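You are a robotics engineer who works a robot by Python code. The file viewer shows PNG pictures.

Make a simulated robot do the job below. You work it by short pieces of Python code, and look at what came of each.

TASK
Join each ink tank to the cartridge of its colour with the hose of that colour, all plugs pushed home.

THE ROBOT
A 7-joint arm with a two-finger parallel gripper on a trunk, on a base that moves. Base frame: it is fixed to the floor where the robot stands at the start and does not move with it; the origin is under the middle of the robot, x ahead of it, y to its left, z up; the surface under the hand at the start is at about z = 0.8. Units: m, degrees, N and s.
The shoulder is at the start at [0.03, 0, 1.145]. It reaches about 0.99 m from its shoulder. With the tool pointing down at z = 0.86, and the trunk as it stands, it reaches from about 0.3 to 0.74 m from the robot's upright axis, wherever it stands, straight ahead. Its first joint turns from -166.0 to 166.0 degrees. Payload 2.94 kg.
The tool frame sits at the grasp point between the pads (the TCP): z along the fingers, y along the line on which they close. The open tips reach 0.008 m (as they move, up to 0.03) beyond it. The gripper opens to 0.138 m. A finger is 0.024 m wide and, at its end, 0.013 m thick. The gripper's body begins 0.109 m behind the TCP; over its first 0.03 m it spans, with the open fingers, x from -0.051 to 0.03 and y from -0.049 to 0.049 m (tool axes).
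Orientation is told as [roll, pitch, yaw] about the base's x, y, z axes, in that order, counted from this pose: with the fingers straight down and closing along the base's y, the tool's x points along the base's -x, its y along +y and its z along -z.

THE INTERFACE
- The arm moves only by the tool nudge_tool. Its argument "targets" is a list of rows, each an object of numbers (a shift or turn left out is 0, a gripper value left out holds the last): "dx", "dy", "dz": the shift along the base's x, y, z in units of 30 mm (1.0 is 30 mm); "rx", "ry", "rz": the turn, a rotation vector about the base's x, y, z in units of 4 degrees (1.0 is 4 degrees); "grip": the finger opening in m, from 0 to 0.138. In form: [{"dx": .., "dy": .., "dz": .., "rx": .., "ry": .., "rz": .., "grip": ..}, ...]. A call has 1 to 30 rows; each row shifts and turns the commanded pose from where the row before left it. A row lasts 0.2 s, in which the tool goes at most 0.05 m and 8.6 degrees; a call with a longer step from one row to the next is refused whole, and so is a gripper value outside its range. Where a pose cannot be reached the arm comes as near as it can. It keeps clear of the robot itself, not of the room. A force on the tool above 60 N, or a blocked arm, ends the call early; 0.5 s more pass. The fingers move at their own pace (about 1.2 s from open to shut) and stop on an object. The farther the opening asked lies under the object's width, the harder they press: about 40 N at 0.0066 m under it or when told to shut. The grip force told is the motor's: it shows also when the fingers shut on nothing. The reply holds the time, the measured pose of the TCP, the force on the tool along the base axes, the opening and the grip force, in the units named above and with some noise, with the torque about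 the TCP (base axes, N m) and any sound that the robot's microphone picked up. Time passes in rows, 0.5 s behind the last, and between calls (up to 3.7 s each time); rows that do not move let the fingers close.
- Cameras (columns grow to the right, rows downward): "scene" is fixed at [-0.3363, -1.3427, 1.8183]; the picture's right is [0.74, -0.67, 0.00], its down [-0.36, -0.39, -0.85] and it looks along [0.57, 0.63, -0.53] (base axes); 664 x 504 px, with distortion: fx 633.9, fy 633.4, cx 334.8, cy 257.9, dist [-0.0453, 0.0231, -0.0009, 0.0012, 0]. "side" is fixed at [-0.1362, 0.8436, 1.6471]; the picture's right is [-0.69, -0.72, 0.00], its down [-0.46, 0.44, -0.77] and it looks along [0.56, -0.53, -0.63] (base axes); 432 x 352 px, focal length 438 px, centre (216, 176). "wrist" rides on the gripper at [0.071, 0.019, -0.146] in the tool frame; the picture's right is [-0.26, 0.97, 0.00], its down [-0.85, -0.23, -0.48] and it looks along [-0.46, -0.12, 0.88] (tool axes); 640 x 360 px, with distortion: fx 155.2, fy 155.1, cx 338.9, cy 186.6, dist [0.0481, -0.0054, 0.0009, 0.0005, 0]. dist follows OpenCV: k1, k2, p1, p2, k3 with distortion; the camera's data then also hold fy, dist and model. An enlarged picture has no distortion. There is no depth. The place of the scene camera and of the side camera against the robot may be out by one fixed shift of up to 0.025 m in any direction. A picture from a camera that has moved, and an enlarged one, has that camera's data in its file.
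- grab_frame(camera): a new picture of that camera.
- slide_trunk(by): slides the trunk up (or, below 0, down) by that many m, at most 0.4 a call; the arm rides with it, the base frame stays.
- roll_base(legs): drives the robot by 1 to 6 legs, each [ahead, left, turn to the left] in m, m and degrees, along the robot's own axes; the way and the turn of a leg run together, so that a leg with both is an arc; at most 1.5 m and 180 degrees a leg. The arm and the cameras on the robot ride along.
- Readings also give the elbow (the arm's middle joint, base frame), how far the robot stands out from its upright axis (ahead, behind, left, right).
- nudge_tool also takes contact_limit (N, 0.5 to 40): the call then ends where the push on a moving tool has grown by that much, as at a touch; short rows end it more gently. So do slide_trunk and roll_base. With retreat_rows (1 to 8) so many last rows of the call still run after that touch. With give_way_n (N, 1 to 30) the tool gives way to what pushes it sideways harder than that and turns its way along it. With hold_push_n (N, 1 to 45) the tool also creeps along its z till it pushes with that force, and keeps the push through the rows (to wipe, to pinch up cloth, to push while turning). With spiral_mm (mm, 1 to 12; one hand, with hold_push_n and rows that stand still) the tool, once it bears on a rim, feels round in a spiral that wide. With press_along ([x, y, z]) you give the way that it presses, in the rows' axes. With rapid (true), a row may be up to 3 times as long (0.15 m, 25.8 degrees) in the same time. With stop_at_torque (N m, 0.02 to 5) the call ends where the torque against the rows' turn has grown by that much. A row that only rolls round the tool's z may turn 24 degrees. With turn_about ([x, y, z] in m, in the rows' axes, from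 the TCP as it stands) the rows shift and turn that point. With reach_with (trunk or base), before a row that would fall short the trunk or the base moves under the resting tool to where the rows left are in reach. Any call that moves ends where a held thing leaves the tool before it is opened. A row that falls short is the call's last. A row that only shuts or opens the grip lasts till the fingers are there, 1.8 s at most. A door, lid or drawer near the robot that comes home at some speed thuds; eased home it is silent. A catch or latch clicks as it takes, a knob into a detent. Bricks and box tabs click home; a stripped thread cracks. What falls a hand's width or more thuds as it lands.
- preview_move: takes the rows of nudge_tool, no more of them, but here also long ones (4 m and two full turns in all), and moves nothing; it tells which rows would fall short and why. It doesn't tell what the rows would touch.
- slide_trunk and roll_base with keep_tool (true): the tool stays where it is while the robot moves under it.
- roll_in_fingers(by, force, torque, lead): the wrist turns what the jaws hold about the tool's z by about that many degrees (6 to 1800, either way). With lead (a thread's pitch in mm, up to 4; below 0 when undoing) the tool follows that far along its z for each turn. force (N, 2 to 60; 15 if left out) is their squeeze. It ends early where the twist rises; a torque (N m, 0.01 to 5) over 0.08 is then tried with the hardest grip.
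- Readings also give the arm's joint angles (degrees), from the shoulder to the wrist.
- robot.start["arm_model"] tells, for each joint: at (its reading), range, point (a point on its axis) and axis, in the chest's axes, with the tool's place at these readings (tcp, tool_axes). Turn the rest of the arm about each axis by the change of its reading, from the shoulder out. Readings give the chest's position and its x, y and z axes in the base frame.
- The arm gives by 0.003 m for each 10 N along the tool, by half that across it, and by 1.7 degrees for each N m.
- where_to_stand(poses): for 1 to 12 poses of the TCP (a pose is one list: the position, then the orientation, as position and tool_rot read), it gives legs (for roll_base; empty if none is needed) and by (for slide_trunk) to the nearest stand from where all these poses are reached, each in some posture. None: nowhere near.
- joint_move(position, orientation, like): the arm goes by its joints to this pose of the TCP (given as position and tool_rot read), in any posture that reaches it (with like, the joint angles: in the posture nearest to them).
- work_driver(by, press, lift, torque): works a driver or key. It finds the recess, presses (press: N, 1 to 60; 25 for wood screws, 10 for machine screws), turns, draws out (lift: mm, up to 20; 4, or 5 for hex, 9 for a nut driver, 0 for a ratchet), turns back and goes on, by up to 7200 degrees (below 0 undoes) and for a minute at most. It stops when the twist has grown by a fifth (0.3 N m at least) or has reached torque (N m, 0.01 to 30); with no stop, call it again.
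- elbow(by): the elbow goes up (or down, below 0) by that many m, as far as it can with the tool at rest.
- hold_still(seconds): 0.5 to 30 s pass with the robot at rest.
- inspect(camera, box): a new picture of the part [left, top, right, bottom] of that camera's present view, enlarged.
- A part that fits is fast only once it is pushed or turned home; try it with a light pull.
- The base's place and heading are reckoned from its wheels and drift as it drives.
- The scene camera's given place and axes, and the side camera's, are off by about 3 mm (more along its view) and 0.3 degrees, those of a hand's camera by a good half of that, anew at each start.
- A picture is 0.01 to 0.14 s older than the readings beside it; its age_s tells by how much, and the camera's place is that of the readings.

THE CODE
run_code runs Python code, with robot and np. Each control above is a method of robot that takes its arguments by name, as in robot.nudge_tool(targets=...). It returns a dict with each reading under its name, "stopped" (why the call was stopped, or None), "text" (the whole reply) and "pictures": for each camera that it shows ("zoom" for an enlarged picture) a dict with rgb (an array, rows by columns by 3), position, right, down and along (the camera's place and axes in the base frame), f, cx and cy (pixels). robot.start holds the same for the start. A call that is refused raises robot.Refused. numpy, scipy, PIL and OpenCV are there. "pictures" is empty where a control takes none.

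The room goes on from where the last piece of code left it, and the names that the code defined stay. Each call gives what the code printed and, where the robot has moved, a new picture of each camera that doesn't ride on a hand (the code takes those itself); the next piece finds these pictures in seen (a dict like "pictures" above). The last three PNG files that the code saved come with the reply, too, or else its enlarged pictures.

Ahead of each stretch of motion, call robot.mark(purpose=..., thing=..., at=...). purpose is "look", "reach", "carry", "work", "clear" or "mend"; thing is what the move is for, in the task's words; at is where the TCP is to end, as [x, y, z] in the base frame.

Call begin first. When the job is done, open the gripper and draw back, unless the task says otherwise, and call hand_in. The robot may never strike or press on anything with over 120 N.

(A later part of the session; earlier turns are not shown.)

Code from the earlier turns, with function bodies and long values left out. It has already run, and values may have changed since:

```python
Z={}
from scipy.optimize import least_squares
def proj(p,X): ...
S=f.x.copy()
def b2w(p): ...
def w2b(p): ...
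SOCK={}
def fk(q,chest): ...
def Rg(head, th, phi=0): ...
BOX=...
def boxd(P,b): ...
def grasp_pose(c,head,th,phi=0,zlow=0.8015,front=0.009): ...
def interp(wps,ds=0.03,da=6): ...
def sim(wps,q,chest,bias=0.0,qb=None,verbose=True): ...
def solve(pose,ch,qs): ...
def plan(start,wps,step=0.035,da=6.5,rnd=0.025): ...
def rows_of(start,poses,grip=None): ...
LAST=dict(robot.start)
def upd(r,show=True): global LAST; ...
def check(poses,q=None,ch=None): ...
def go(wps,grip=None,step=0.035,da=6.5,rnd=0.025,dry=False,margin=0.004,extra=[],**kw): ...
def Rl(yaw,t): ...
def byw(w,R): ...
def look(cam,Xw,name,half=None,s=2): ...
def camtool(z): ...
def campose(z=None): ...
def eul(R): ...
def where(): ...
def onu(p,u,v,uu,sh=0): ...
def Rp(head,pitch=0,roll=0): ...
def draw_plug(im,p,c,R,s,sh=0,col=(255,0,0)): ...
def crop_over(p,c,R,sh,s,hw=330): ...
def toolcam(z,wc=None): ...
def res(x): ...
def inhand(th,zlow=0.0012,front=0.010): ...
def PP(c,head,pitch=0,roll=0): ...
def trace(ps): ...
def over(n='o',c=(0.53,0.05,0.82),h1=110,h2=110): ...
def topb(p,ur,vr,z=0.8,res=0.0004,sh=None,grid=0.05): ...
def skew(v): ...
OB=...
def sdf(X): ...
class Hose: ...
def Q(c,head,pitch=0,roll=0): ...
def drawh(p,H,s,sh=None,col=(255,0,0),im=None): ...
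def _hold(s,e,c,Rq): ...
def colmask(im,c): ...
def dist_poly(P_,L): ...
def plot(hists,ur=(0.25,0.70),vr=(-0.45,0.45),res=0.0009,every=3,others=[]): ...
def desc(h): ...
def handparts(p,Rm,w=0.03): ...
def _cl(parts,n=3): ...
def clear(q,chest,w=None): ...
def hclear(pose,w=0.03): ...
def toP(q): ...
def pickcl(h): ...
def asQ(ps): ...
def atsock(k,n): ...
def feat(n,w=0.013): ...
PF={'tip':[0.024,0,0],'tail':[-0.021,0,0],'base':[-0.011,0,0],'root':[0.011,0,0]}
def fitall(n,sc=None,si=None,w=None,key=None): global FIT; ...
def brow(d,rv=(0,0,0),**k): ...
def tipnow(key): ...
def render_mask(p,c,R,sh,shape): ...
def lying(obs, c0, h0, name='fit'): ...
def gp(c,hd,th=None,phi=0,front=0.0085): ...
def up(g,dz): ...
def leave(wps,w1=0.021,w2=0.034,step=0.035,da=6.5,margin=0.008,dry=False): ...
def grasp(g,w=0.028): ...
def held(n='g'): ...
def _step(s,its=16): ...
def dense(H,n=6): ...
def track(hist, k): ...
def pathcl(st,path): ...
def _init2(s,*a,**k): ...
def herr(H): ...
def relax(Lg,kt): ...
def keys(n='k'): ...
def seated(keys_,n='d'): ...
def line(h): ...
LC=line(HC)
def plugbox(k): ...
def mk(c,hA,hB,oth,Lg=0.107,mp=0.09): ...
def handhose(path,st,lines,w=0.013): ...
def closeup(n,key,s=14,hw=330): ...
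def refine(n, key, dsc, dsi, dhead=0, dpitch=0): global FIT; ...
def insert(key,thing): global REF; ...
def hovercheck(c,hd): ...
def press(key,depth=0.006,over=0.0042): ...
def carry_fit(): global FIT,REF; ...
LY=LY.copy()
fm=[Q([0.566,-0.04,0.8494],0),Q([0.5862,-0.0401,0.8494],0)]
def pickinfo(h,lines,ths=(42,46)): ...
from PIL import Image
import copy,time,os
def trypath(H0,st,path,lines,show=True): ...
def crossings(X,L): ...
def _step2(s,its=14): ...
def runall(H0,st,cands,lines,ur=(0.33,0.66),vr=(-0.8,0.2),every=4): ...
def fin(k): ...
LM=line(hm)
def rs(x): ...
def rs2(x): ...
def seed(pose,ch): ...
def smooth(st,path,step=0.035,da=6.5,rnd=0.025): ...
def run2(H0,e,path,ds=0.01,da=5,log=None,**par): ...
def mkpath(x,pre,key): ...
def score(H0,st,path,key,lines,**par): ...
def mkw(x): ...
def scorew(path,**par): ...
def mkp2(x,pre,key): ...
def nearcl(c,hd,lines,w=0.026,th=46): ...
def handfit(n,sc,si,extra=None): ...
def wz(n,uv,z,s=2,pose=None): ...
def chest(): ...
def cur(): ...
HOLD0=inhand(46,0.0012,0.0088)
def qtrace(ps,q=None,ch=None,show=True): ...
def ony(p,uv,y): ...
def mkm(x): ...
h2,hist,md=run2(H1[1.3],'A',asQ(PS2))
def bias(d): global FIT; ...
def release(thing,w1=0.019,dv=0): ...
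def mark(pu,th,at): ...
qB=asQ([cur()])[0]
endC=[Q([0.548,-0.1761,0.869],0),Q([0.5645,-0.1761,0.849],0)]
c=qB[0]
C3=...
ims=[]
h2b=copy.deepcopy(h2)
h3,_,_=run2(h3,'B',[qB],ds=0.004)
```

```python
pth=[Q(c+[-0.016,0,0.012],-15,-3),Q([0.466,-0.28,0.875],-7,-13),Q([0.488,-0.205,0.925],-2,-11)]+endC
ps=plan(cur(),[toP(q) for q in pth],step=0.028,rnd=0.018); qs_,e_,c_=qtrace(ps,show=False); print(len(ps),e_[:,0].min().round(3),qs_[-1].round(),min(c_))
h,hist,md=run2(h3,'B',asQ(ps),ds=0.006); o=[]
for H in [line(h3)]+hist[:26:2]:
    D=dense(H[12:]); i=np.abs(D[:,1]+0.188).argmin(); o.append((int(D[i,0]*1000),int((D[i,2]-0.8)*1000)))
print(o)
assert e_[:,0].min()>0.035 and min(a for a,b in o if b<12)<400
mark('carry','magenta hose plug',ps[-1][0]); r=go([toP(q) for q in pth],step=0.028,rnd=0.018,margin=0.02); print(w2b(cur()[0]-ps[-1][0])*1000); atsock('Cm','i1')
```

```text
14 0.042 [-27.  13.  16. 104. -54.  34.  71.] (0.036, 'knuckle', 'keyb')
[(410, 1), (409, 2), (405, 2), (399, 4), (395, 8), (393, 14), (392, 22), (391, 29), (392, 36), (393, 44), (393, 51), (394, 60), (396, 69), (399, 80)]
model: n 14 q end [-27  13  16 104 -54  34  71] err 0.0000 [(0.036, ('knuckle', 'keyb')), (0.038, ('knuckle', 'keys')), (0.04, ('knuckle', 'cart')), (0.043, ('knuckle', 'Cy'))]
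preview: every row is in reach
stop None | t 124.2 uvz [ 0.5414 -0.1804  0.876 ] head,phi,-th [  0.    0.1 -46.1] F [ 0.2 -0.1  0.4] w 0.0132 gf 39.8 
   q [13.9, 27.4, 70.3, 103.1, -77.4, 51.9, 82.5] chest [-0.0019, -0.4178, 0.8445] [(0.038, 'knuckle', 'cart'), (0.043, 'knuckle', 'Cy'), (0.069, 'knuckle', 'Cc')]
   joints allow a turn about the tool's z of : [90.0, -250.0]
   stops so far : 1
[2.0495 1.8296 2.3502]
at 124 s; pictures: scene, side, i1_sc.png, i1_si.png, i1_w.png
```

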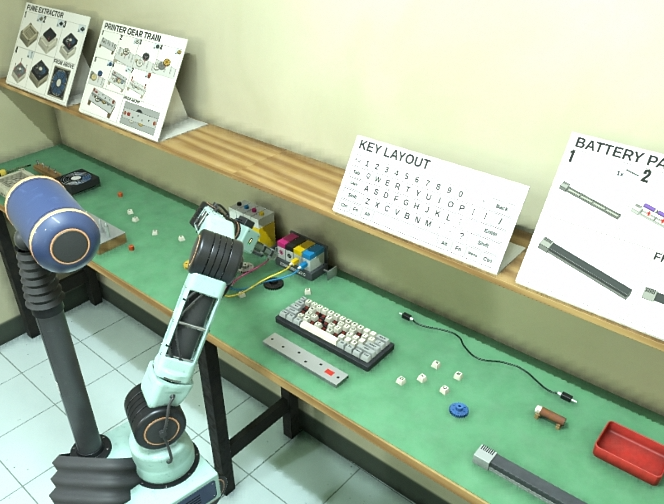

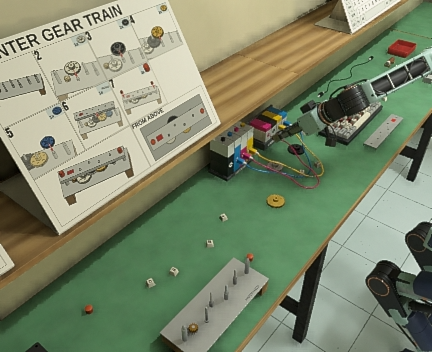

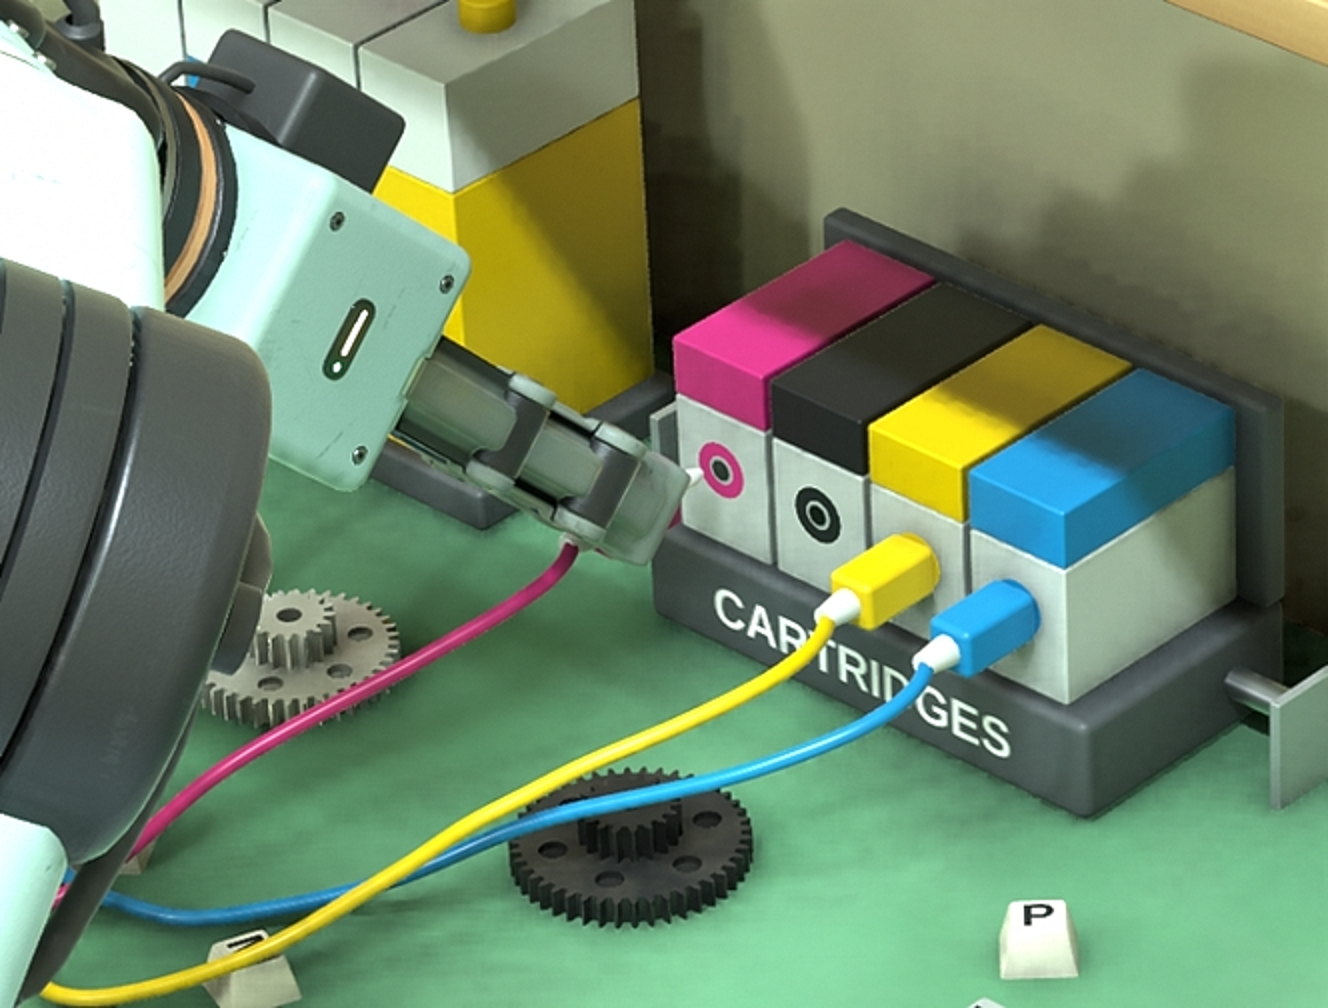

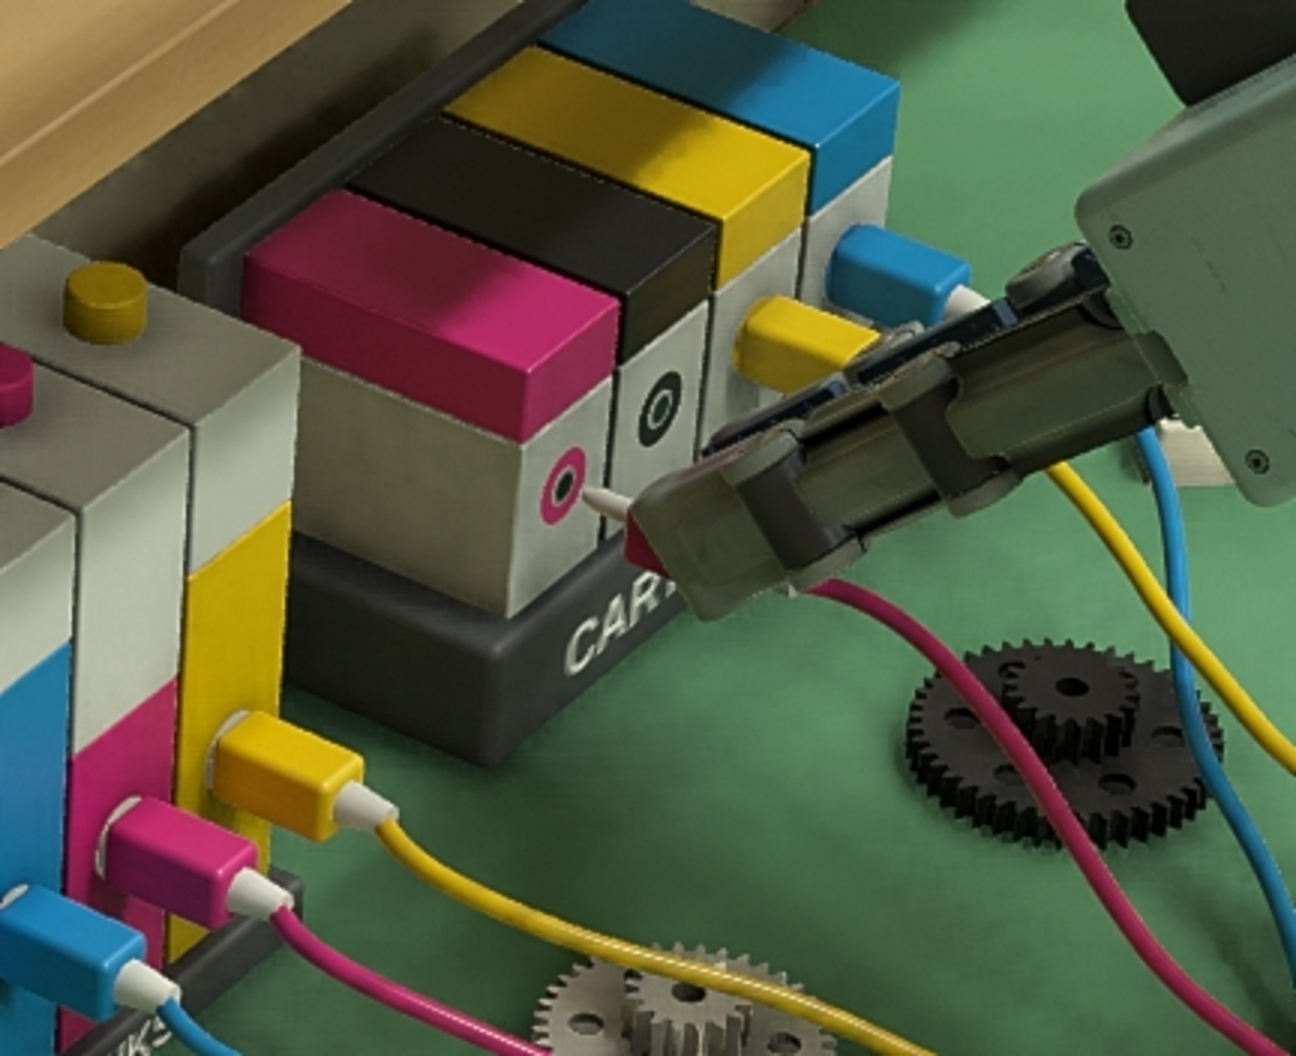

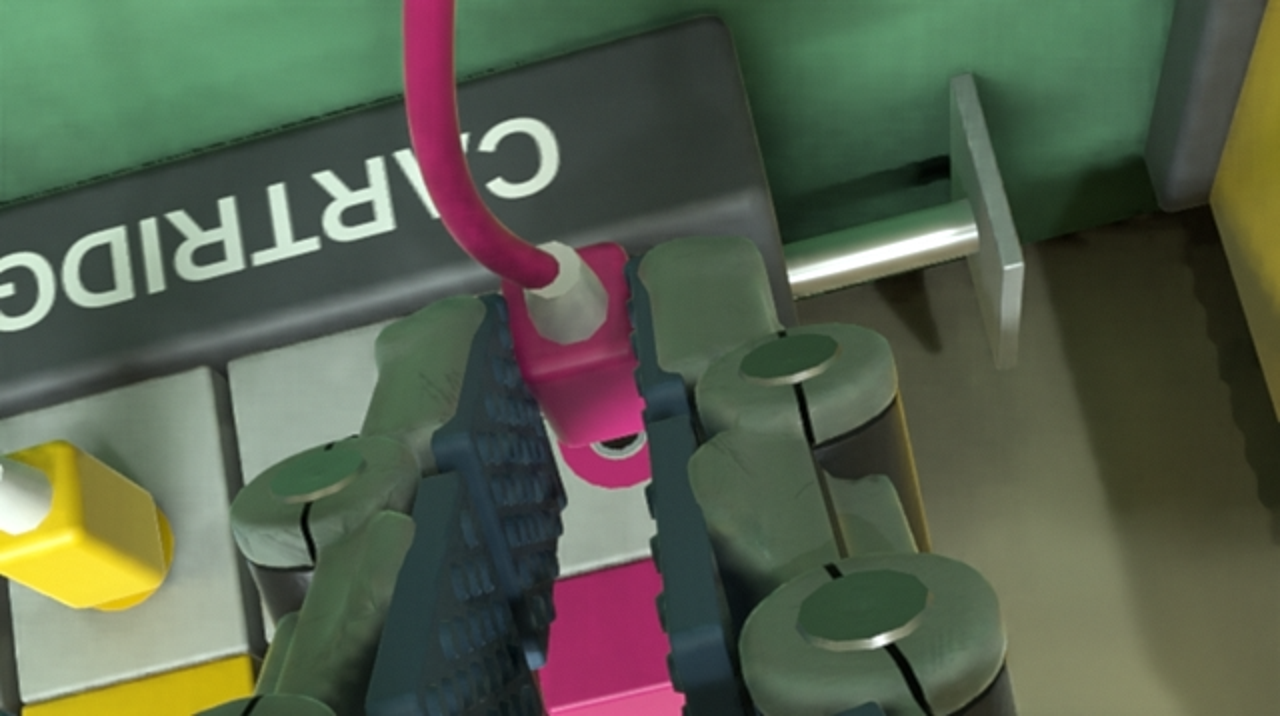

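```python
fitall('i1',sc={'Ru1':(337,221),'Ru2':(446,284),'Rd2':(359,455),'tip':(702,472),'tail':(572,541)},si={'Lu2':(1120,237),'Ld2':(1257,462),'tip':(587,494)},w={'Cm':(616,430),'tail':(551,270),'topfront':(605,440),'botrear':(600,243)},key='Cm')
closeup('i1','Cm')
```

```text
offset [ 0.0005 -0.     -0.0005] [-0.1  -0.06 -0.03] inhand [ 0.0008 -0.0002 -0.0003] [-0.3  0.8 -0.8] 
res [-0.5  0.2  0.3 -0.2  0.6 -0.1 -1.1  0.5 -2.5  2.8 -0.1  0.  -0.1 -0.5 -2.1 -1.4  1.2 -0.6 -0.8  0.3  1.3 -1.6] 
tip [ 0.5919 -0.1749  0.8504] head,pitch,roll [-0.86 -0.55 -0.32]
socket - tip (mm) [ 5.33 -1.24 -1.22]
at 124 s; pictures: fit.png, close.png
```

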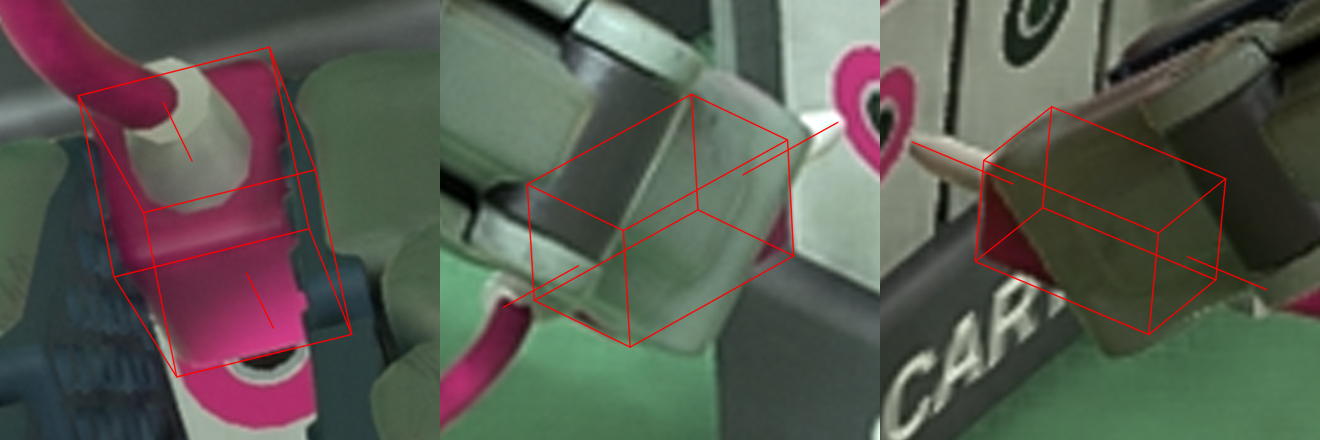

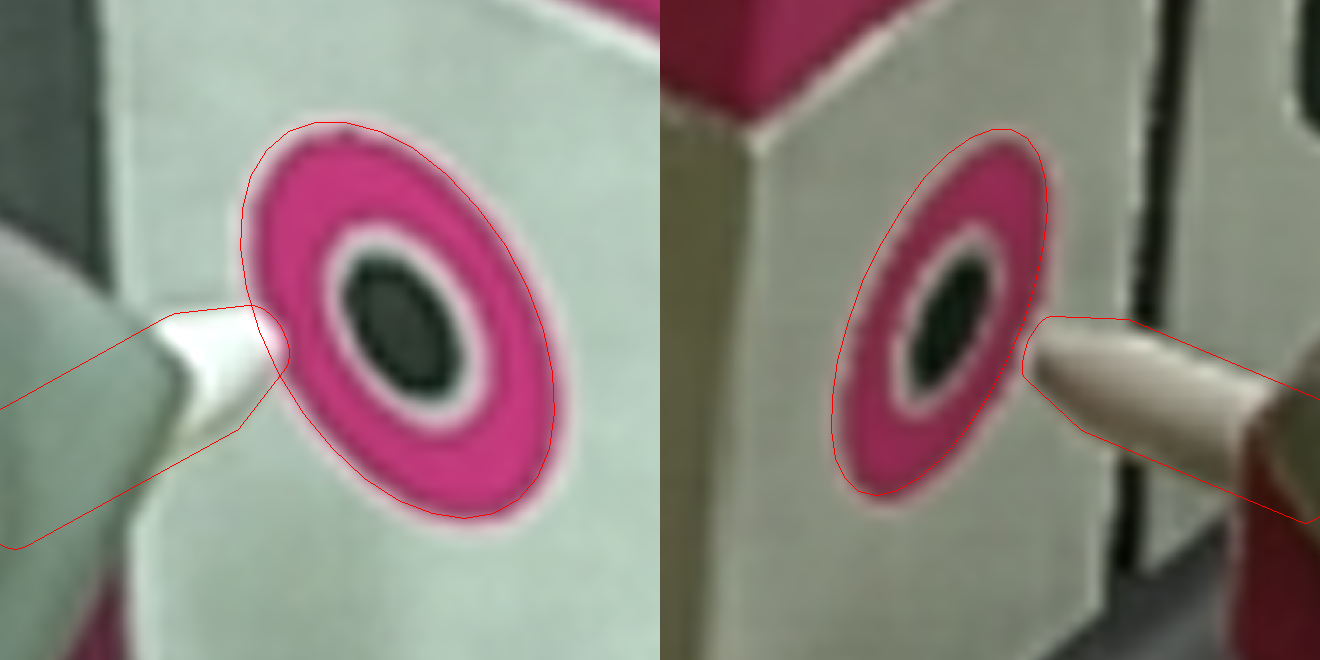

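```python
refine('i1','Cm',(-11,-8),(0,-3),dhead=0.7,dpitch=0.2)
bias([0,0.0006,0.0005]); ok=insert('Cm','magenta hose plug'); print(ok); seated(['Cm'])
```

```text
tip refined by (mm) [-0.19  0.3   0.33]
d [ 5.52 -0.94 -1.05] turn [ 0. -0.  0.]
stop stopped in row 5: the force on the tool changed by as much as was asked; the commanded pose now lies on the row's line, as far along as the tool got | t 126.1 uvz [ 0.547  -0.1828  0.8735] head,phi,-th [ -0.3   0.1 -45.5] F [-3.4 -0.2  0.3] w 0.0132 gf 39.5 
   q [13.4, 28.4, 69.6, 101.8, -76.8, 52.2, 81.2] chest [-0.0019, -0.4179, 0.8446] [(0.032, 'knuckle', 'cart'), (0.038, 'knuckle', 'Cy'), (0.065, 'knuckle', 'Cc')]
   joints allow a turn about the tool's z of : [90.0, -250.0]
   stops so far : 1
   stopped in row 5 : the force on the tool changed by as much as was asked; the commanded pose now lies on the row's line, as far along as the tool got
tip - socket (mm) [ 0.3 -2.  -1.9] torque [-0.07  0.03 -0.02]
False
at 126 s; pictures: scene, side, d_seat.png
```

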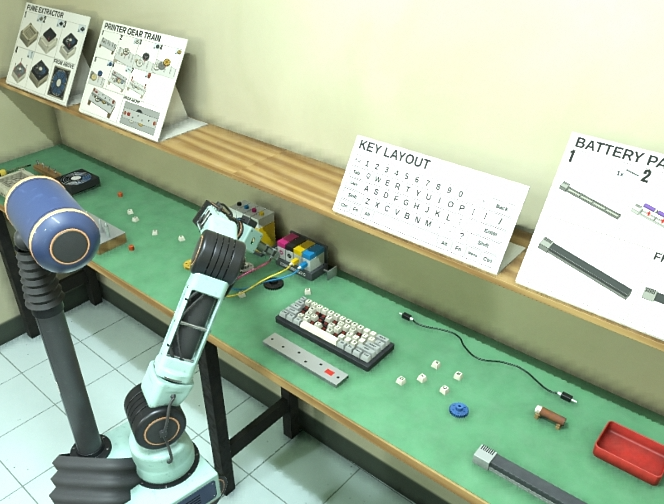

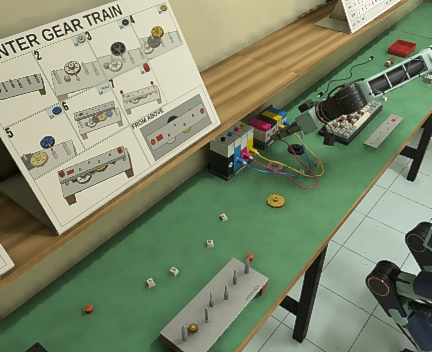

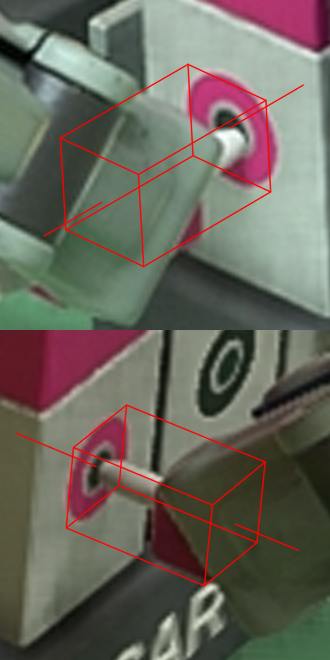

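```python
bias([0,-0.0006,-0.0005]); carry_fit(); tipnow('Cm'); atsock('Cm','i1'); closeup('i1','Cm')
for k in ('sc','si','w'): os.remove('i1_%s.png'%k)
```

```text
tip - socket (mm) [ 0.3 -1.4 -1.4] torque [-0.07  0.03 -0.02]
at 126 s; pictures: close.png
```

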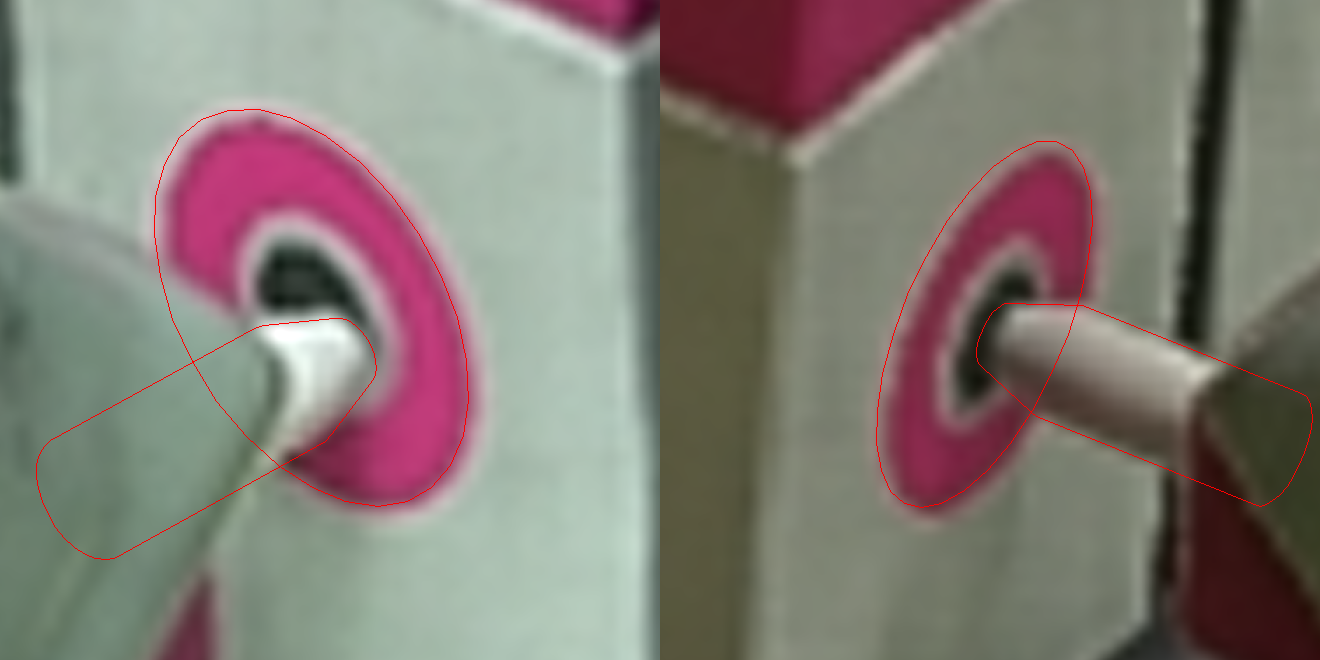

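```python
def retry(key,thing,dv,dz,back=0.0022):
    mark('work',thing,cur()[0]+b2w([0.013,dv,dz]))
    r=upd(robot.nudge_tool(targets=[brow([-back,dv*0.6,dz*0.6]),brow([0.0003,dv*0.4,dz*0.4])]+[brow([(back+0.0045)/3,0,0])]*3,contact_limit=12)); tipnow(key)
    if r['stopped'] or w2b(r['force'])[0]<-8: return False
    return press(key)
ok=retry('Cm','magenta hose plug',0.0009,0.0006); print(ok); seated(['Cm'])
```

```text
stop None | t 127.6 uvz [ 0.5511 -0.1816  0.8748] head,phi,-th [ -0.4  -0.3 -46. ] F [-2.5 -1.5  1.9] w 0.0132 gf 39.9 
   q [12.1, 28.9, 68.6, 101.0, -77.6, 52.7, 81.3] chest [-0.002, -0.418, 0.8446] [(0.027, 'knuckle', 'cart'), (0.037, 'knuckle', 'Cy'), (0.065, 'knuckle', 'Cc')]
   joints allow a turn about the tool's z of : [90.0, -250.0]
   stops so far : 1
tip - socket (mm) [ 4.3 -0.  -0.5] torque [-0.04 -0.   -0.09]
stop None | t 129.2 uvz [ 0.5591 -0.1818  0.8755] head,phi,-th [ -0.3  -0.3 -45.5] F [-10.3  -2.9   0.7] w 0.0132 gf 40.1 
   q [11.3, 30.0, 67.9, 99.3, -77.4, 53.2, 79.9] chest [-0.0023, -0.418, 0.8445] [(0.02, 'knuckle', 'cart'), (0.034, 'knuckle', 'Cy'), (0.063, 'knuckle', 'Cc')]
   mean force : [-9.41, -3.65, 1.16]
   joints allow a turn about the tool's z of : [90.0, -250.0]
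   heard : snap
   stops so far : 1
tip - socket (mm) [12.1 -0.8  0.1] torque [-0.05  0.12 -0.04]
stop None | t 130.1 uvz [ 0.5589 -0.1823  0.8734] head,phi,-th [ -0.1  -0.1 -46.4] F [ 6.  -0.4  1.4] w 0.0132 gf 39.7 
   q [11.6, 29.2, 67.7, 100.5, -78.4, 52.1, 81.4] chest [-0.0014, -0.4178, 0.8446] [(0.021, 'knuckle', 'cart'), (0.034, 'knuckle', 'Cy'), (0.063, 'knuckle', 'Cc')]
   mean force : [5.35, 0.92, 1.1]
   joints allow a turn about the tool's z of : [90.0, -250.0]
   stops so far : 1
tip - socket (mm) [11.9 -0.8 -0.5] torque [-0.03 -0.18  0.04]
True
at 130 s; pictures: scene, side, d_seat.png
```

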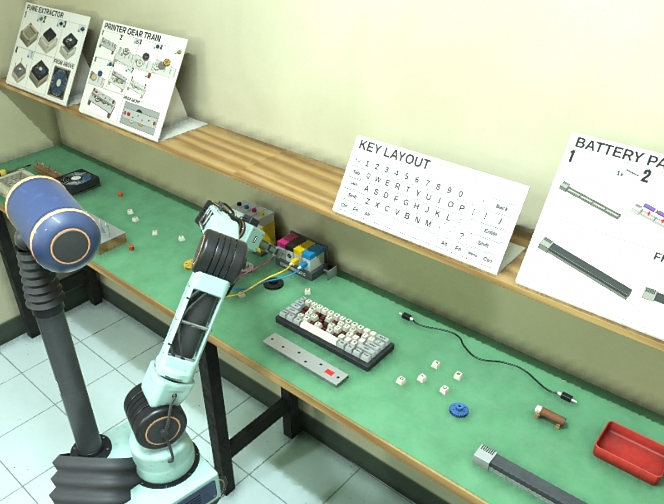

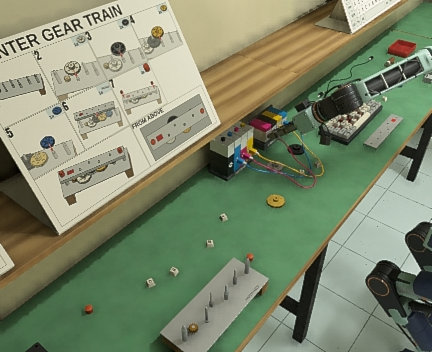

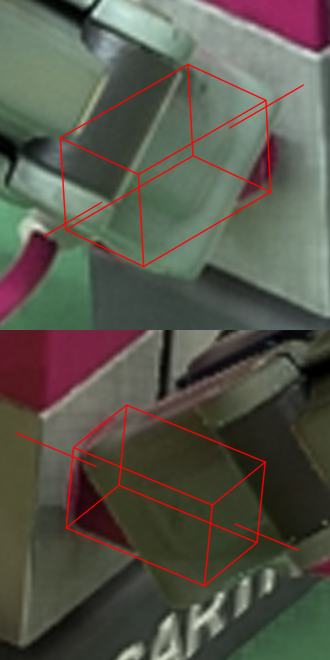

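```python
BOX['Cm']=plugbox('Cm'); OB.append(plugbox('Cm'))
r=release('magenta hose plug',w1=0.024); seated(['Cm','Cy','Cc'])
X=b2w([0.624,-0.597,0.8055]); look('scene',X,'a_sc'); look('side',X,'a_si',s=3)
```

```text
stop None | t 132.2 uvz [ 0.5424 -0.1839  0.8964] head,phi,-th [ -0.3  -0.1 -45.7] F [ 0.9 -0.9  0. ] w 0.0242 gf 0.0 
   q [14.5, 25.8, 70.8, 100.6, -73.0, 52.7, 78.1] chest [-0.0017, -0.4178, 0.8445] [(0.042, 'knuckle', 'cart'), (0.045, 'knuckle', 'Cm'), (0.05, 'knuckle', 'Cy')]
   joints allow a turn about the tool's z of : [100.0, -250.0]
   stops so far : 1
at 132 s; pictures: scene, side, d_seat.png, a_sc.png, a_si.png
```

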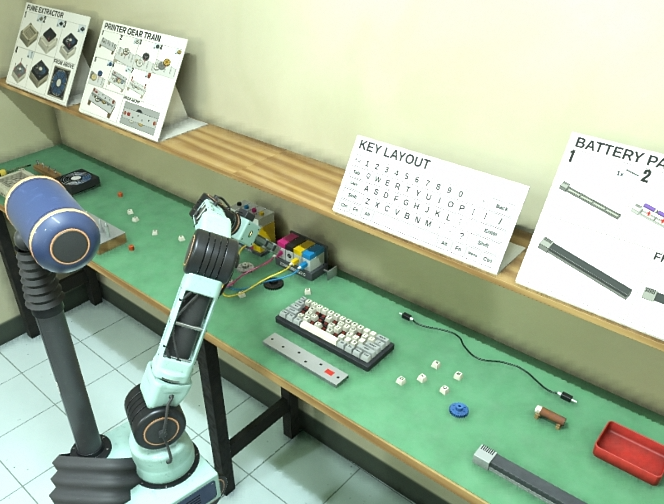

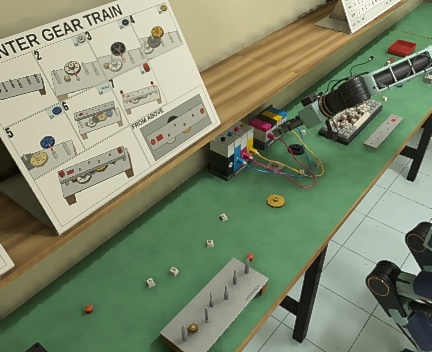

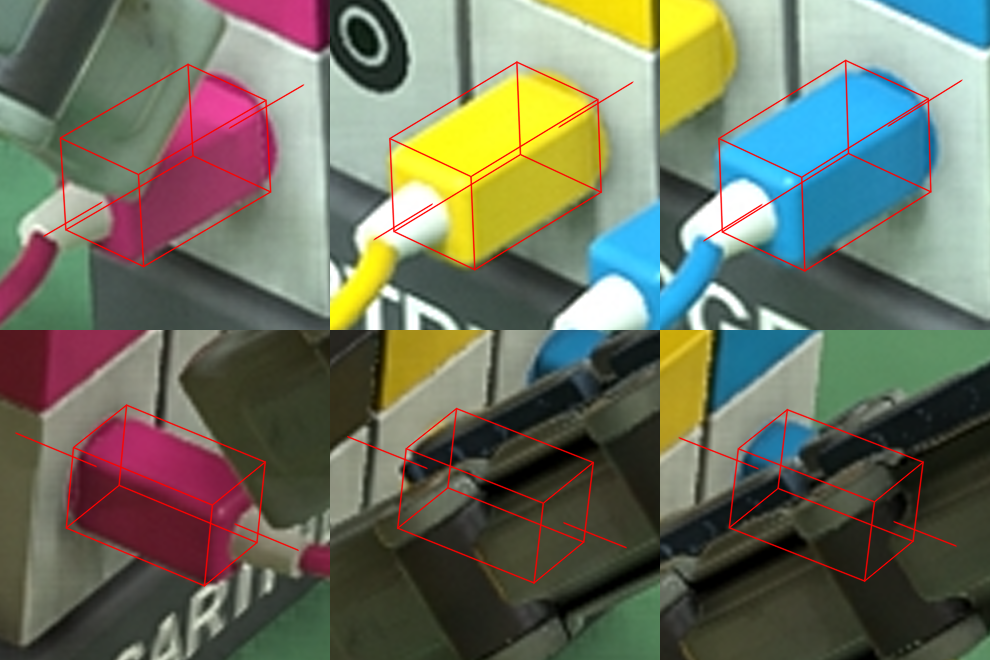

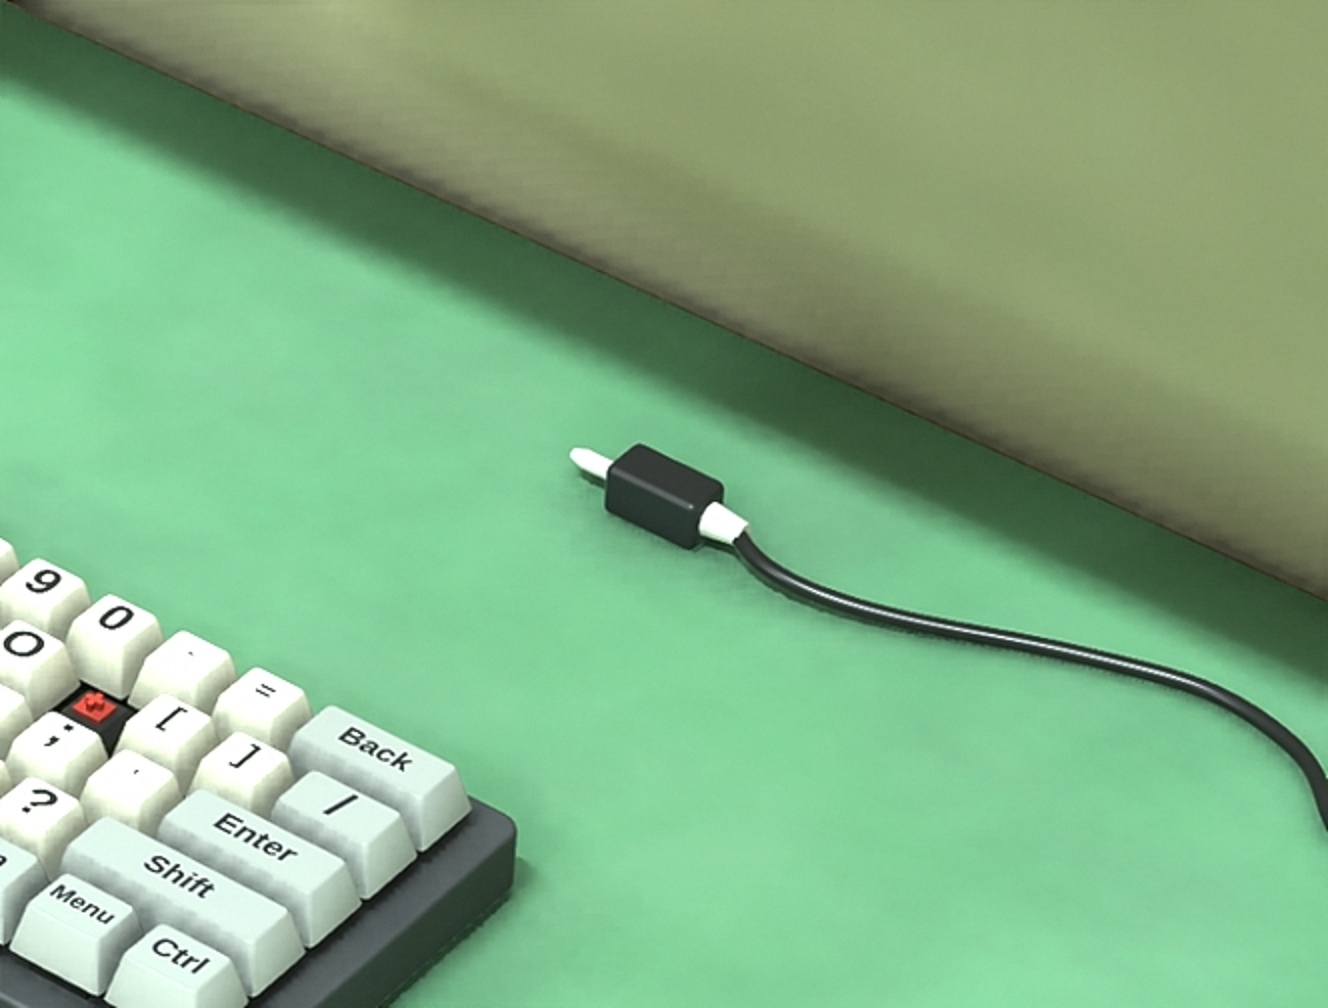

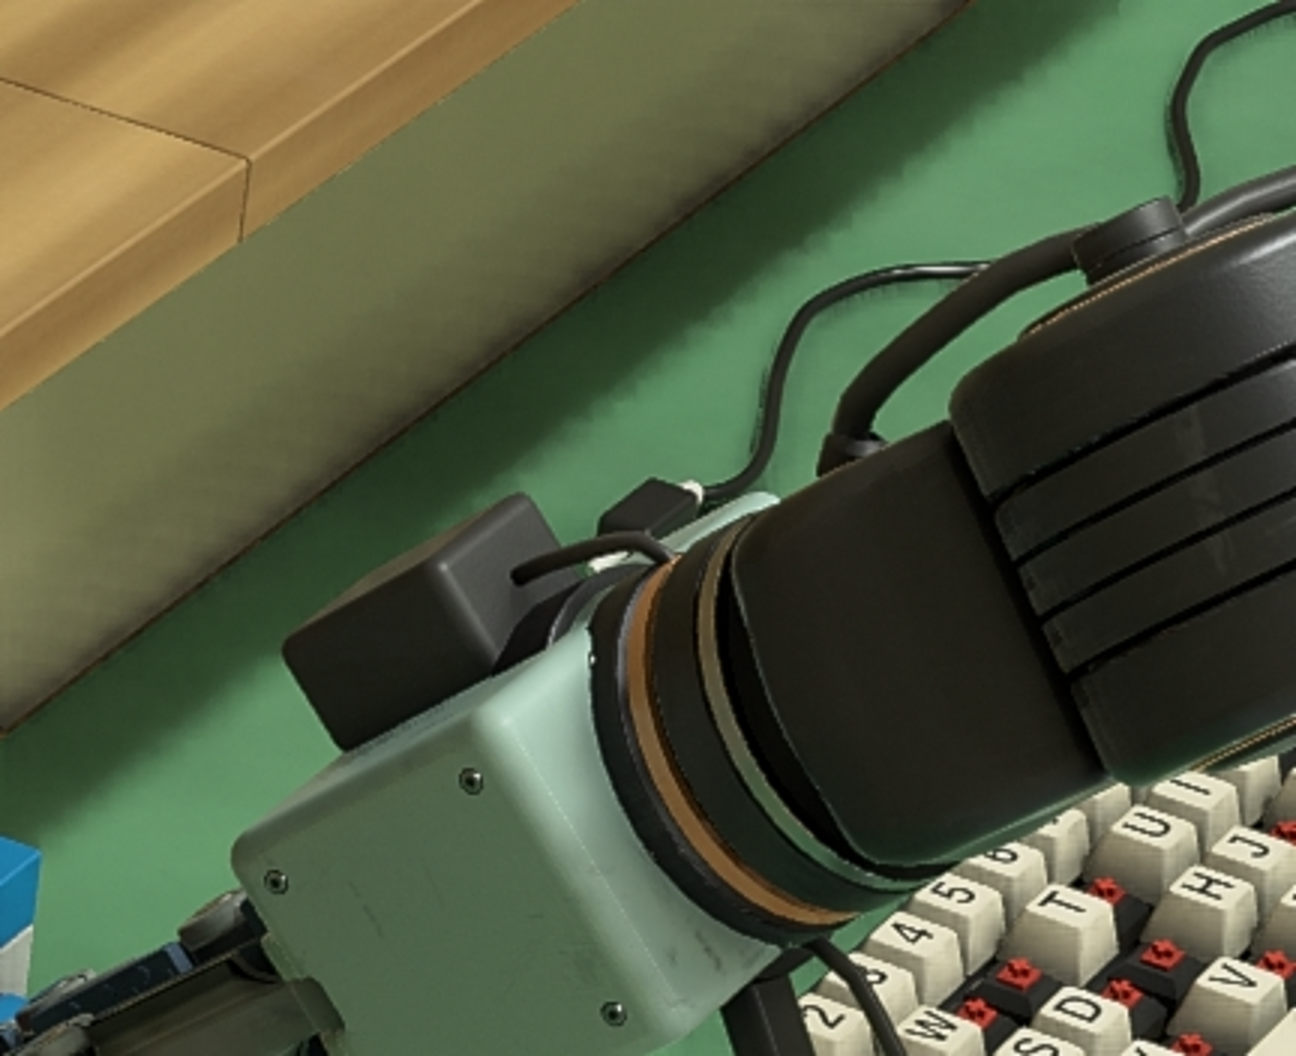

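```python
def lying(obs,c0,h0,name='fit',z0=0.8067):
    def res(x):
        c=b2w(x[:3]); R=Rp(x[3]*100,x[4]*100); o=[]
        for n,s,D in obs:
            for k,uv in D.items(): o+=list(proj(Z[n],c+R@PF[k]+S)-np.array(uv)/s)
        return np.r_[o,(x[2]-z0)/0.0015,x[4]*100/1.5]
    f=least_squares(res,np.r_[c0,0.8065,h0/100,0],x_scale=0.001); x=f.x; print('plug',x[:3],'head %.1f pitch %.1f'%(x[3]*100,x[4]*100),np.round(f.fun,1))
    Image.fromarray(np.hstack([crop_over(Z[n],b2w(x[:3]),Rp(x[3]*100,x[4]*100),S,6,330) for n,s,D in obs])).save(name+'.png'); return x[:3],x[3]*100
cK,hK=lying([('a_sc',2,{'tip':(573,454),'tail':(741,533)}),('a_si',3,{'tail':(699,488)})],(0.624,-0.597),88,z0=0.805); os.remove('fit.png')
HOLD=HOLD0; OFF=np.array([0,0,-0.0013]); gK=up(gp([cK[0],cK[1],0.805],hK,front=0.0088),-0.0004); print(w2b(gK[0]),w2b(chest()[:3]))
prek=[Q([0.622,-0.592,0.818],87,2,-2),Q([0.605,-0.54,0.838],83,7,-17),Q([0.555,-0.38,0.882],85,6,-33)]
def mkk(x):
    u4,z4,h4,p4,u5,v5,z5,h5,p5,u6,v6,z6,h6,p6=x
    return prek+[Q([u4,-0.18,z4],h4,p4,-26),Q([u5,v5,z5],h5,p5,-10*h5/60),Q([u6,v6,z6],h6,p6,0),Q([0.512,0.024+(v6-0.024)*0.12,0.905],0),Q([0.546,0.024,0.869],0),Q([0.5635,0.0238,0.849],0)]
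xk=[0.503,0.933,82,2,0.462,-0.04,0.975,52,-10,0.36,0.04,0.98,5,-15]
for bu,bv in ((-0.015,-0.50),(0.0,-0.47),(0.015,-0.44),(-0.03,-0.54)):
    ch=chest(); sh=b2w([bu,bv,0])-[ch[0],ch[1],0]; ch2=list(np.array(ch)+np.r_[sh,0])
    hv=(gK[0]+b2w([-0.015,0,0.02])-sh,gK[1]); e=w2b(hv[0])
    wpk=[(b2w([0.535,-0.30,0.897]),Rg(18,46)),(b2w([e[0]-0.015,e[1]+0.05,0.862]),Rg(62,49)),hv]
    ps=plan(cur(),wpk); q1,e1,c1=qtrace(ps,show=False); print('stand',bu,bv,'shift',w2b(sh).round(3)); print('  reach',q1[-1].round(),e1[:,0].min().round(3),e1[-1].round(2),min(c1))
    ps=plan((hv[0]+sh,hv[1]),[up(gK,0.016),gK]); q2,e2,c2=qtrace(ps,q1[-1],ch2,show=False); print('  grasp',q2[-1].round(),q2[:,3].min().round(),q2[:,5].max().round(),min(c2))
    ps=plan(gK,[toP(q) for q in mkk(xk)+fin('Tk')[1:]]); q3,e3,c3=qtrace(ps,q2[-1],ch2,show=False); print('  carry',q3[-1].round(),e3[:,0].min().round(3),q3[:,6].min().round(),q3[:,3].min().round(),min(c3[:-3]))
```

```text
plug [ 0.6241 -0.597   0.8062] head 88.0 pitch -1.0 [-0.1 -0.2 -0.2  0.9 -0.6 -0.7  0.8 -0.7]
[ 0.6233 -0.6186  0.8303] [-0.0565 -0.408   0.8445]
stand -0.015 -0.5 shift [ 0.042 -0.092  0.   ]
  reach [ 39.  78. 106.  39. -46. 107. -79.] 0.151 [ 0.32 -0.2   0.08] (0.022, 'fore', 'shelf')
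  grasp [ 36.  79. 104.  34. -48. 107. -83.] 32.0 109.0 (0.023, 'body', 'wall')
  carry [-46.  52.  44.  50. -78.  74.  78.] 0.146 -80.0 42.0 (0.026, 'body', 'shelf')
stand 0.0 -0.47 shift [ 0.057 -0.062  0.   ]
  reach [ 42.  78. 106.  38. -46. 109. -82.] 0.15 [ 0.31 -0.21  0.08] (0.02, 'knuckle', 'keys')
  grasp [ 38.  79. 105.  33. -48. 110. -85.] 30.0 111.0 (0.023, 'body', 'wall')
  carry [-41.  45.  44.  63. -76.  72.  83.] 0.15 -82.0 41.0 (0.026, 'body', 'shelf')
stand 0.015 -0.44 shift [ 0.072 -0.032  0.   ]
  reach [ 43.  78. 106.  36. -47. 112. -84.] 0.15 [ 0.31 -0.22  0.08] (0.012, 'knuckle', 'keys')
  grasp [ 40.  79. 105.  30. -48. 112. -88.] 28.0 114.0 (0.023, 'body', 'wall')
  carry [-36.  40.  46.  74. -75.  70.  87.] 0.128 -84.0 39.0 (0.026, 'body', 'shelf')
stand -0.03 -0.54 shift [ 0.027 -0.132  0.   ]
  reach [ 37.  78. 105.  42. -46. 103. -76.] 0.151 [ 0.33 -0.18  0.08] (0.022, 'fore', 'shelf')
  grasp [ 34.  79. 104.  37. -47. 104. -79.] 35.0 105.0 (0.023, 'body', 'wall')
  carry [-58.  66.  45.  18. -82.  79.  63.] 0.105 -77.0 11.0 (0.026, 'body', 'shelf')
at 132 s; pictures: none, as the robot has not moved
```

```python
def occl(q,ch,X):
    pts=fk(q,ch)[2]; A=np.vstack([np.linspace(pts[1],pts[3],12),np.linspace(pts[3],pts[5],12)]); o=[]
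    for c in ('sc0','si0'):
        C=np.array(Z[c]['position'])-S; d=(X-C)/np.linalg.norm(X-C); o.append(np.linalg.norm(np.cross(A-C,d),axis=1).min().round(3))
    return o
print('now',occl([13.9,27.4,70.3,103.1,-77.4,51.9,82.5],chest(),b2w(SOCK['Cm'])))
for bu,bv in ((-0.015,-0.50),(0.0,-0.50),(0.0,-0.48),(0.015,-0.47)):
    ch=chest(); sh=b2w([bu,bv,0])-[ch[0],ch[1],0]; ch2=list(np.array(ch)+np.r_[sh,0][:4])
    hv=(gK[0]+b2w([-0.01,0,0.024])-sh,gK[1]); e=w2b(hv[0])
    wpk=[(b2w([0.535,-0.30,0.897]),Rg(18,46)),(b2w([e[0]-0.01,e[1]+0.05,0.865]),Rg(62,49)),hv]
    ps=plan(cur(),wpk); q1,e1,c1=qtrace(ps,show=False); print('stand',bu,bv,min(c1))
    for nm,qs_ in (('swung',q1[-1]),('centred',seed(hv,ch)[0])):
        ps=plan((hv[0]+sh,hv[1]),[up(gK,0.016),gK]); q2,e2,c2=qtrace(ps,qs_,ch2,show=False)
        ps=plan(gK,[toP(q) for q in mkk(xk)]); q3,e3,c3=qtrace(ps,q2[-1],ch2,show=False)
        gB=grasp_pose((0.46,-0.28),-45,46); ps=plan(toP(mkk(xk)[-1]),[toP(fin('Tk')[1]),(b2w([0.52,-0.05,0.905]),Rg(-6,46)),up(gB,0.05),gB,toP(Q([0.46,-0.27,0.875],-15,-10)),toP(Q([0.49,-0.22,0.925],-2,-10)),toP(fin('Ck')[0])]); q4,e4,c4=qtrace(ps,q3[-1],ch2,show=False)
        print('  ',nm,q2[-1].round(),min(c2),'| Tk',q3[-1].round(),e3[:,0].min().round(3),occl(q3[-1],ch2,b2w(SOCK['Tk'])),'| Ck',q4[-1].round(),e4[:,0].min().round(3),occl(q4[-1],ch2,b2w(SOCK['Ck'])))
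```

```text
now [np.float64(0.129), np.float64(0.24)]
stand -0.015 -0.5 (0.018, 'fore', 'shelf')
   swung [ 36.  79. 104.  34. -48. 107. -83.] (0.023, 'body', 'wall') | Tk [-46.  49.  44.  55. -77.  75.  81.] 0.146 [np.float64(0.091), np.float64(0.218)] | Ck [-14.  17.  43. 103. -65.  47.  84.] 0.08 [np.float64(0.135), np.float64(0.244)]
   centred [  20.   59.    3.   34.   40.  105. -110.] (0.023, 'body', 'wall') | Tk [-59.  44.  15.  55. -55.  65.  77.] 0.064 [np.float64(0.128), np.float64(0.218)] | Ck [-46.  14.   4. 103. -52.  38.  77.] 0.065 [np.float64(0.187), np.float64(0.244)]
stand 0.0 -0.5 (0.019, 'fore', 'shelf')
   swung [ 41.  80. 105.  43. -47. 105. -79.] (0.023, 'body', 'wall') | Tk [-46.  48.  44.  58. -77.  75.  83.] 0.142 [np.float64(0.078), np.float64(0.218)] | Ck [-15.  15.  42. 105. -64.  46.  85.] 0.065 [np.float64(0.135), np.float64(0.244)]
   centred [  21.   54.    3.   43.   40.  103. -113.] (0.017, 'fore', 'shelf') | Tk [-56.  43.  22.  58. -61.  67.  80.] 0.048 [np.float64(0.107), np.float64(0.218)] | Ck [-40.  12.  12. 105. -55.  40.  80.] 0.058 [np.float64(0.173), np.float64(0.244)]
stand 0.0 -0.48 (0.019, 'fore', 'shelf')
   swung [ 39.  80. 105.  37. -47. 108. -83.] (0.023, 'body', 'wall') | Tk [-43.  45.  44.  64. -76.  73.  85.] 0.148 [np.float64(0.071), np.float64(0.218)] | Ck [-14.  12.  40. 108. -62.  43.  83.] 0.047 [np.float64(0.156), np.float64(0.244)]
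   centred [  22.   57.    3.   37.   40.  106. -112.] (0.023, 'body', 'wall') | Tk [-51.  41.  27.  64. -64.  67.  83.] 0.039 [np.float64(0.098), np.float64(0.218)] | Ck [-34.  10.  17. 108. -56.  39.  80.] 0.048 [np.float64(0.182), np.float64(0.244)]
stand 0.015 -0.47 (0.018, 'knuckle', 'keys')
   swung [ 43.  80. 106.  42. -47. 107. -82.] (0.023, 'body', 'wall') | Tk [-42.  42.  45.  70. -75.  73.  88.] 0.144 [np.float64(0.058), np.float64(0.218)] | Ck [-14.   9.  38. 111. -60.  41.  83.] 0.025 [np.float64(0.166), np.float64(0.244)]
   centred [  24.   55.    3.   42.   39.  105. -115.] (0.018, 'fore', 'shelf') | Tk [-46.  39.  36.  70. -70.  69.  87.] 0.016 [np.float64(0.073), np.float64(0.218)] | Ck [-25.   8.  27. 111. -58.  39.  81.] 0.03 [np.float64(0.176), np.float64(0.244)]
at 132 s; pictures: none, as the robot has not moved
```

```python
h,hist,md=run2(h3,'B',[qB]+pth+fin('Cm')[1:]); LM0=LM
ch=chest(); sh=b2w([-0.013,-0.497,0])-[ch[0],ch[1],0]
hv=(gK[0]+b2w([-0.008,0.003,0.021])-sh,Rg(hK-2,47.5)); e=w2b(hv[0]); print(e)
wpk=[(b2w([0.535,-0.30,0.899]),Rg(18,46)),(b2w([e[0]-0.01,e[1]+0.05,0.865]),Rg(62,49.5)),hv]
ps=go(wpk,grip=0.028,dry=True); hh=handhose(asQ(ps),asQ([cur()])[0],[LC,LY,LM],0.028); print(hh); assert hh>0.01
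mark('reach','black hose plug',gK[0]); r=go(wpk,grip=0.028,margin=0.018)
if r['stopped'] is None:
    ch=np.array(chest()); w_=min(clear(LAST['joint angles'],list(ch+np.r_[sh*t,0]))[0] for t in np.linspace(0,1.1,20)); print(w_); assert w_[0]>0.018
    a=np.radians(LAST['robot x, y, heading'][2]); leg=[float(sh[0]*np.cos(a)+sh[1]*np.sin(a)),float(-sh[0]*np.sin(a)+sh[1]*np.cos(a)),0.0]
    r=upd(robot.roll_base(legs=[leg])); print(r['robot x, y, heading'])
    cK=np.array([0.6243,-0.597,0.805]); hovercheck(cK,hK); p,R=cur(); look('scene',p-0.05*R[:,2],'o_sc'); look('side',p-0.05*R[:,2],'o_si',s=3)
```

```text
[ 0.5718 -0.5266  0.8513]
model: n 16 q end [ 40  79 106  40 -45 105 -78] err 0.0000 [(0.022, ('fore', 'shelf')), (0.022, ('wrist', 'shelf')), (0.029, ('neck', 'shelf')), (0.041, ('knuckle', 'keys'))]
preview: every row is in reach
0.014
model: n 16 q end [ 40  79 106  40 -45 105 -78] err 0.0000 [(0.022, ('fore', 'shelf')), (0.022, ('wrist', 'shelf')), (0.029, ('neck', 'shelf')), (0.041, ('knuckle', 'keys'))]
preview: every row is in reach
stop None | t 135.9 uvz [ 0.5698 -0.5296  0.8547] head,phi,-th [ 86.6   0.1 -48. ] F [-0.3  0.2  0.4] w 0.0279 gf 0.1 
   q [39.5, 78.6, 105.6, 39.3, -44.6, 105.2, -78.3] chest [-0.0018, -0.4178, 0.845] [(0.027, 'fore', 'shelf'), (0.027, 'wrist', 'shelf'), (0.034, 'neck', 'shelf')]
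   joints allow a turn about the tool's z of : [260.0, -100.0]
   stops so far : 1
(0.027, 'fore', 'shelf')
stop None | t 137.3 uvz [ 0.6141 -0.617   0.8524] head,phi,-th [ 86.1  -0.1 -47.9] F [-0.  -0.2  0.4] w 0.0279 gf 0.0 
   q [39.5, 78.5, 105.6, 39.5, -44.6, 105.0, -78.1] chest [0.0559, -0.5002, 0.8457] [(0.026, 'fore', 'shelf'), (0.026, 'wrist', 'shelf'), (0.03, 'body', 'wall')]
   stops so far : 1
[0.0567, -0.4962, 0.2]
at 137 s; pictures: scene, side, hov.png, o_sc.png, o_si.png
```

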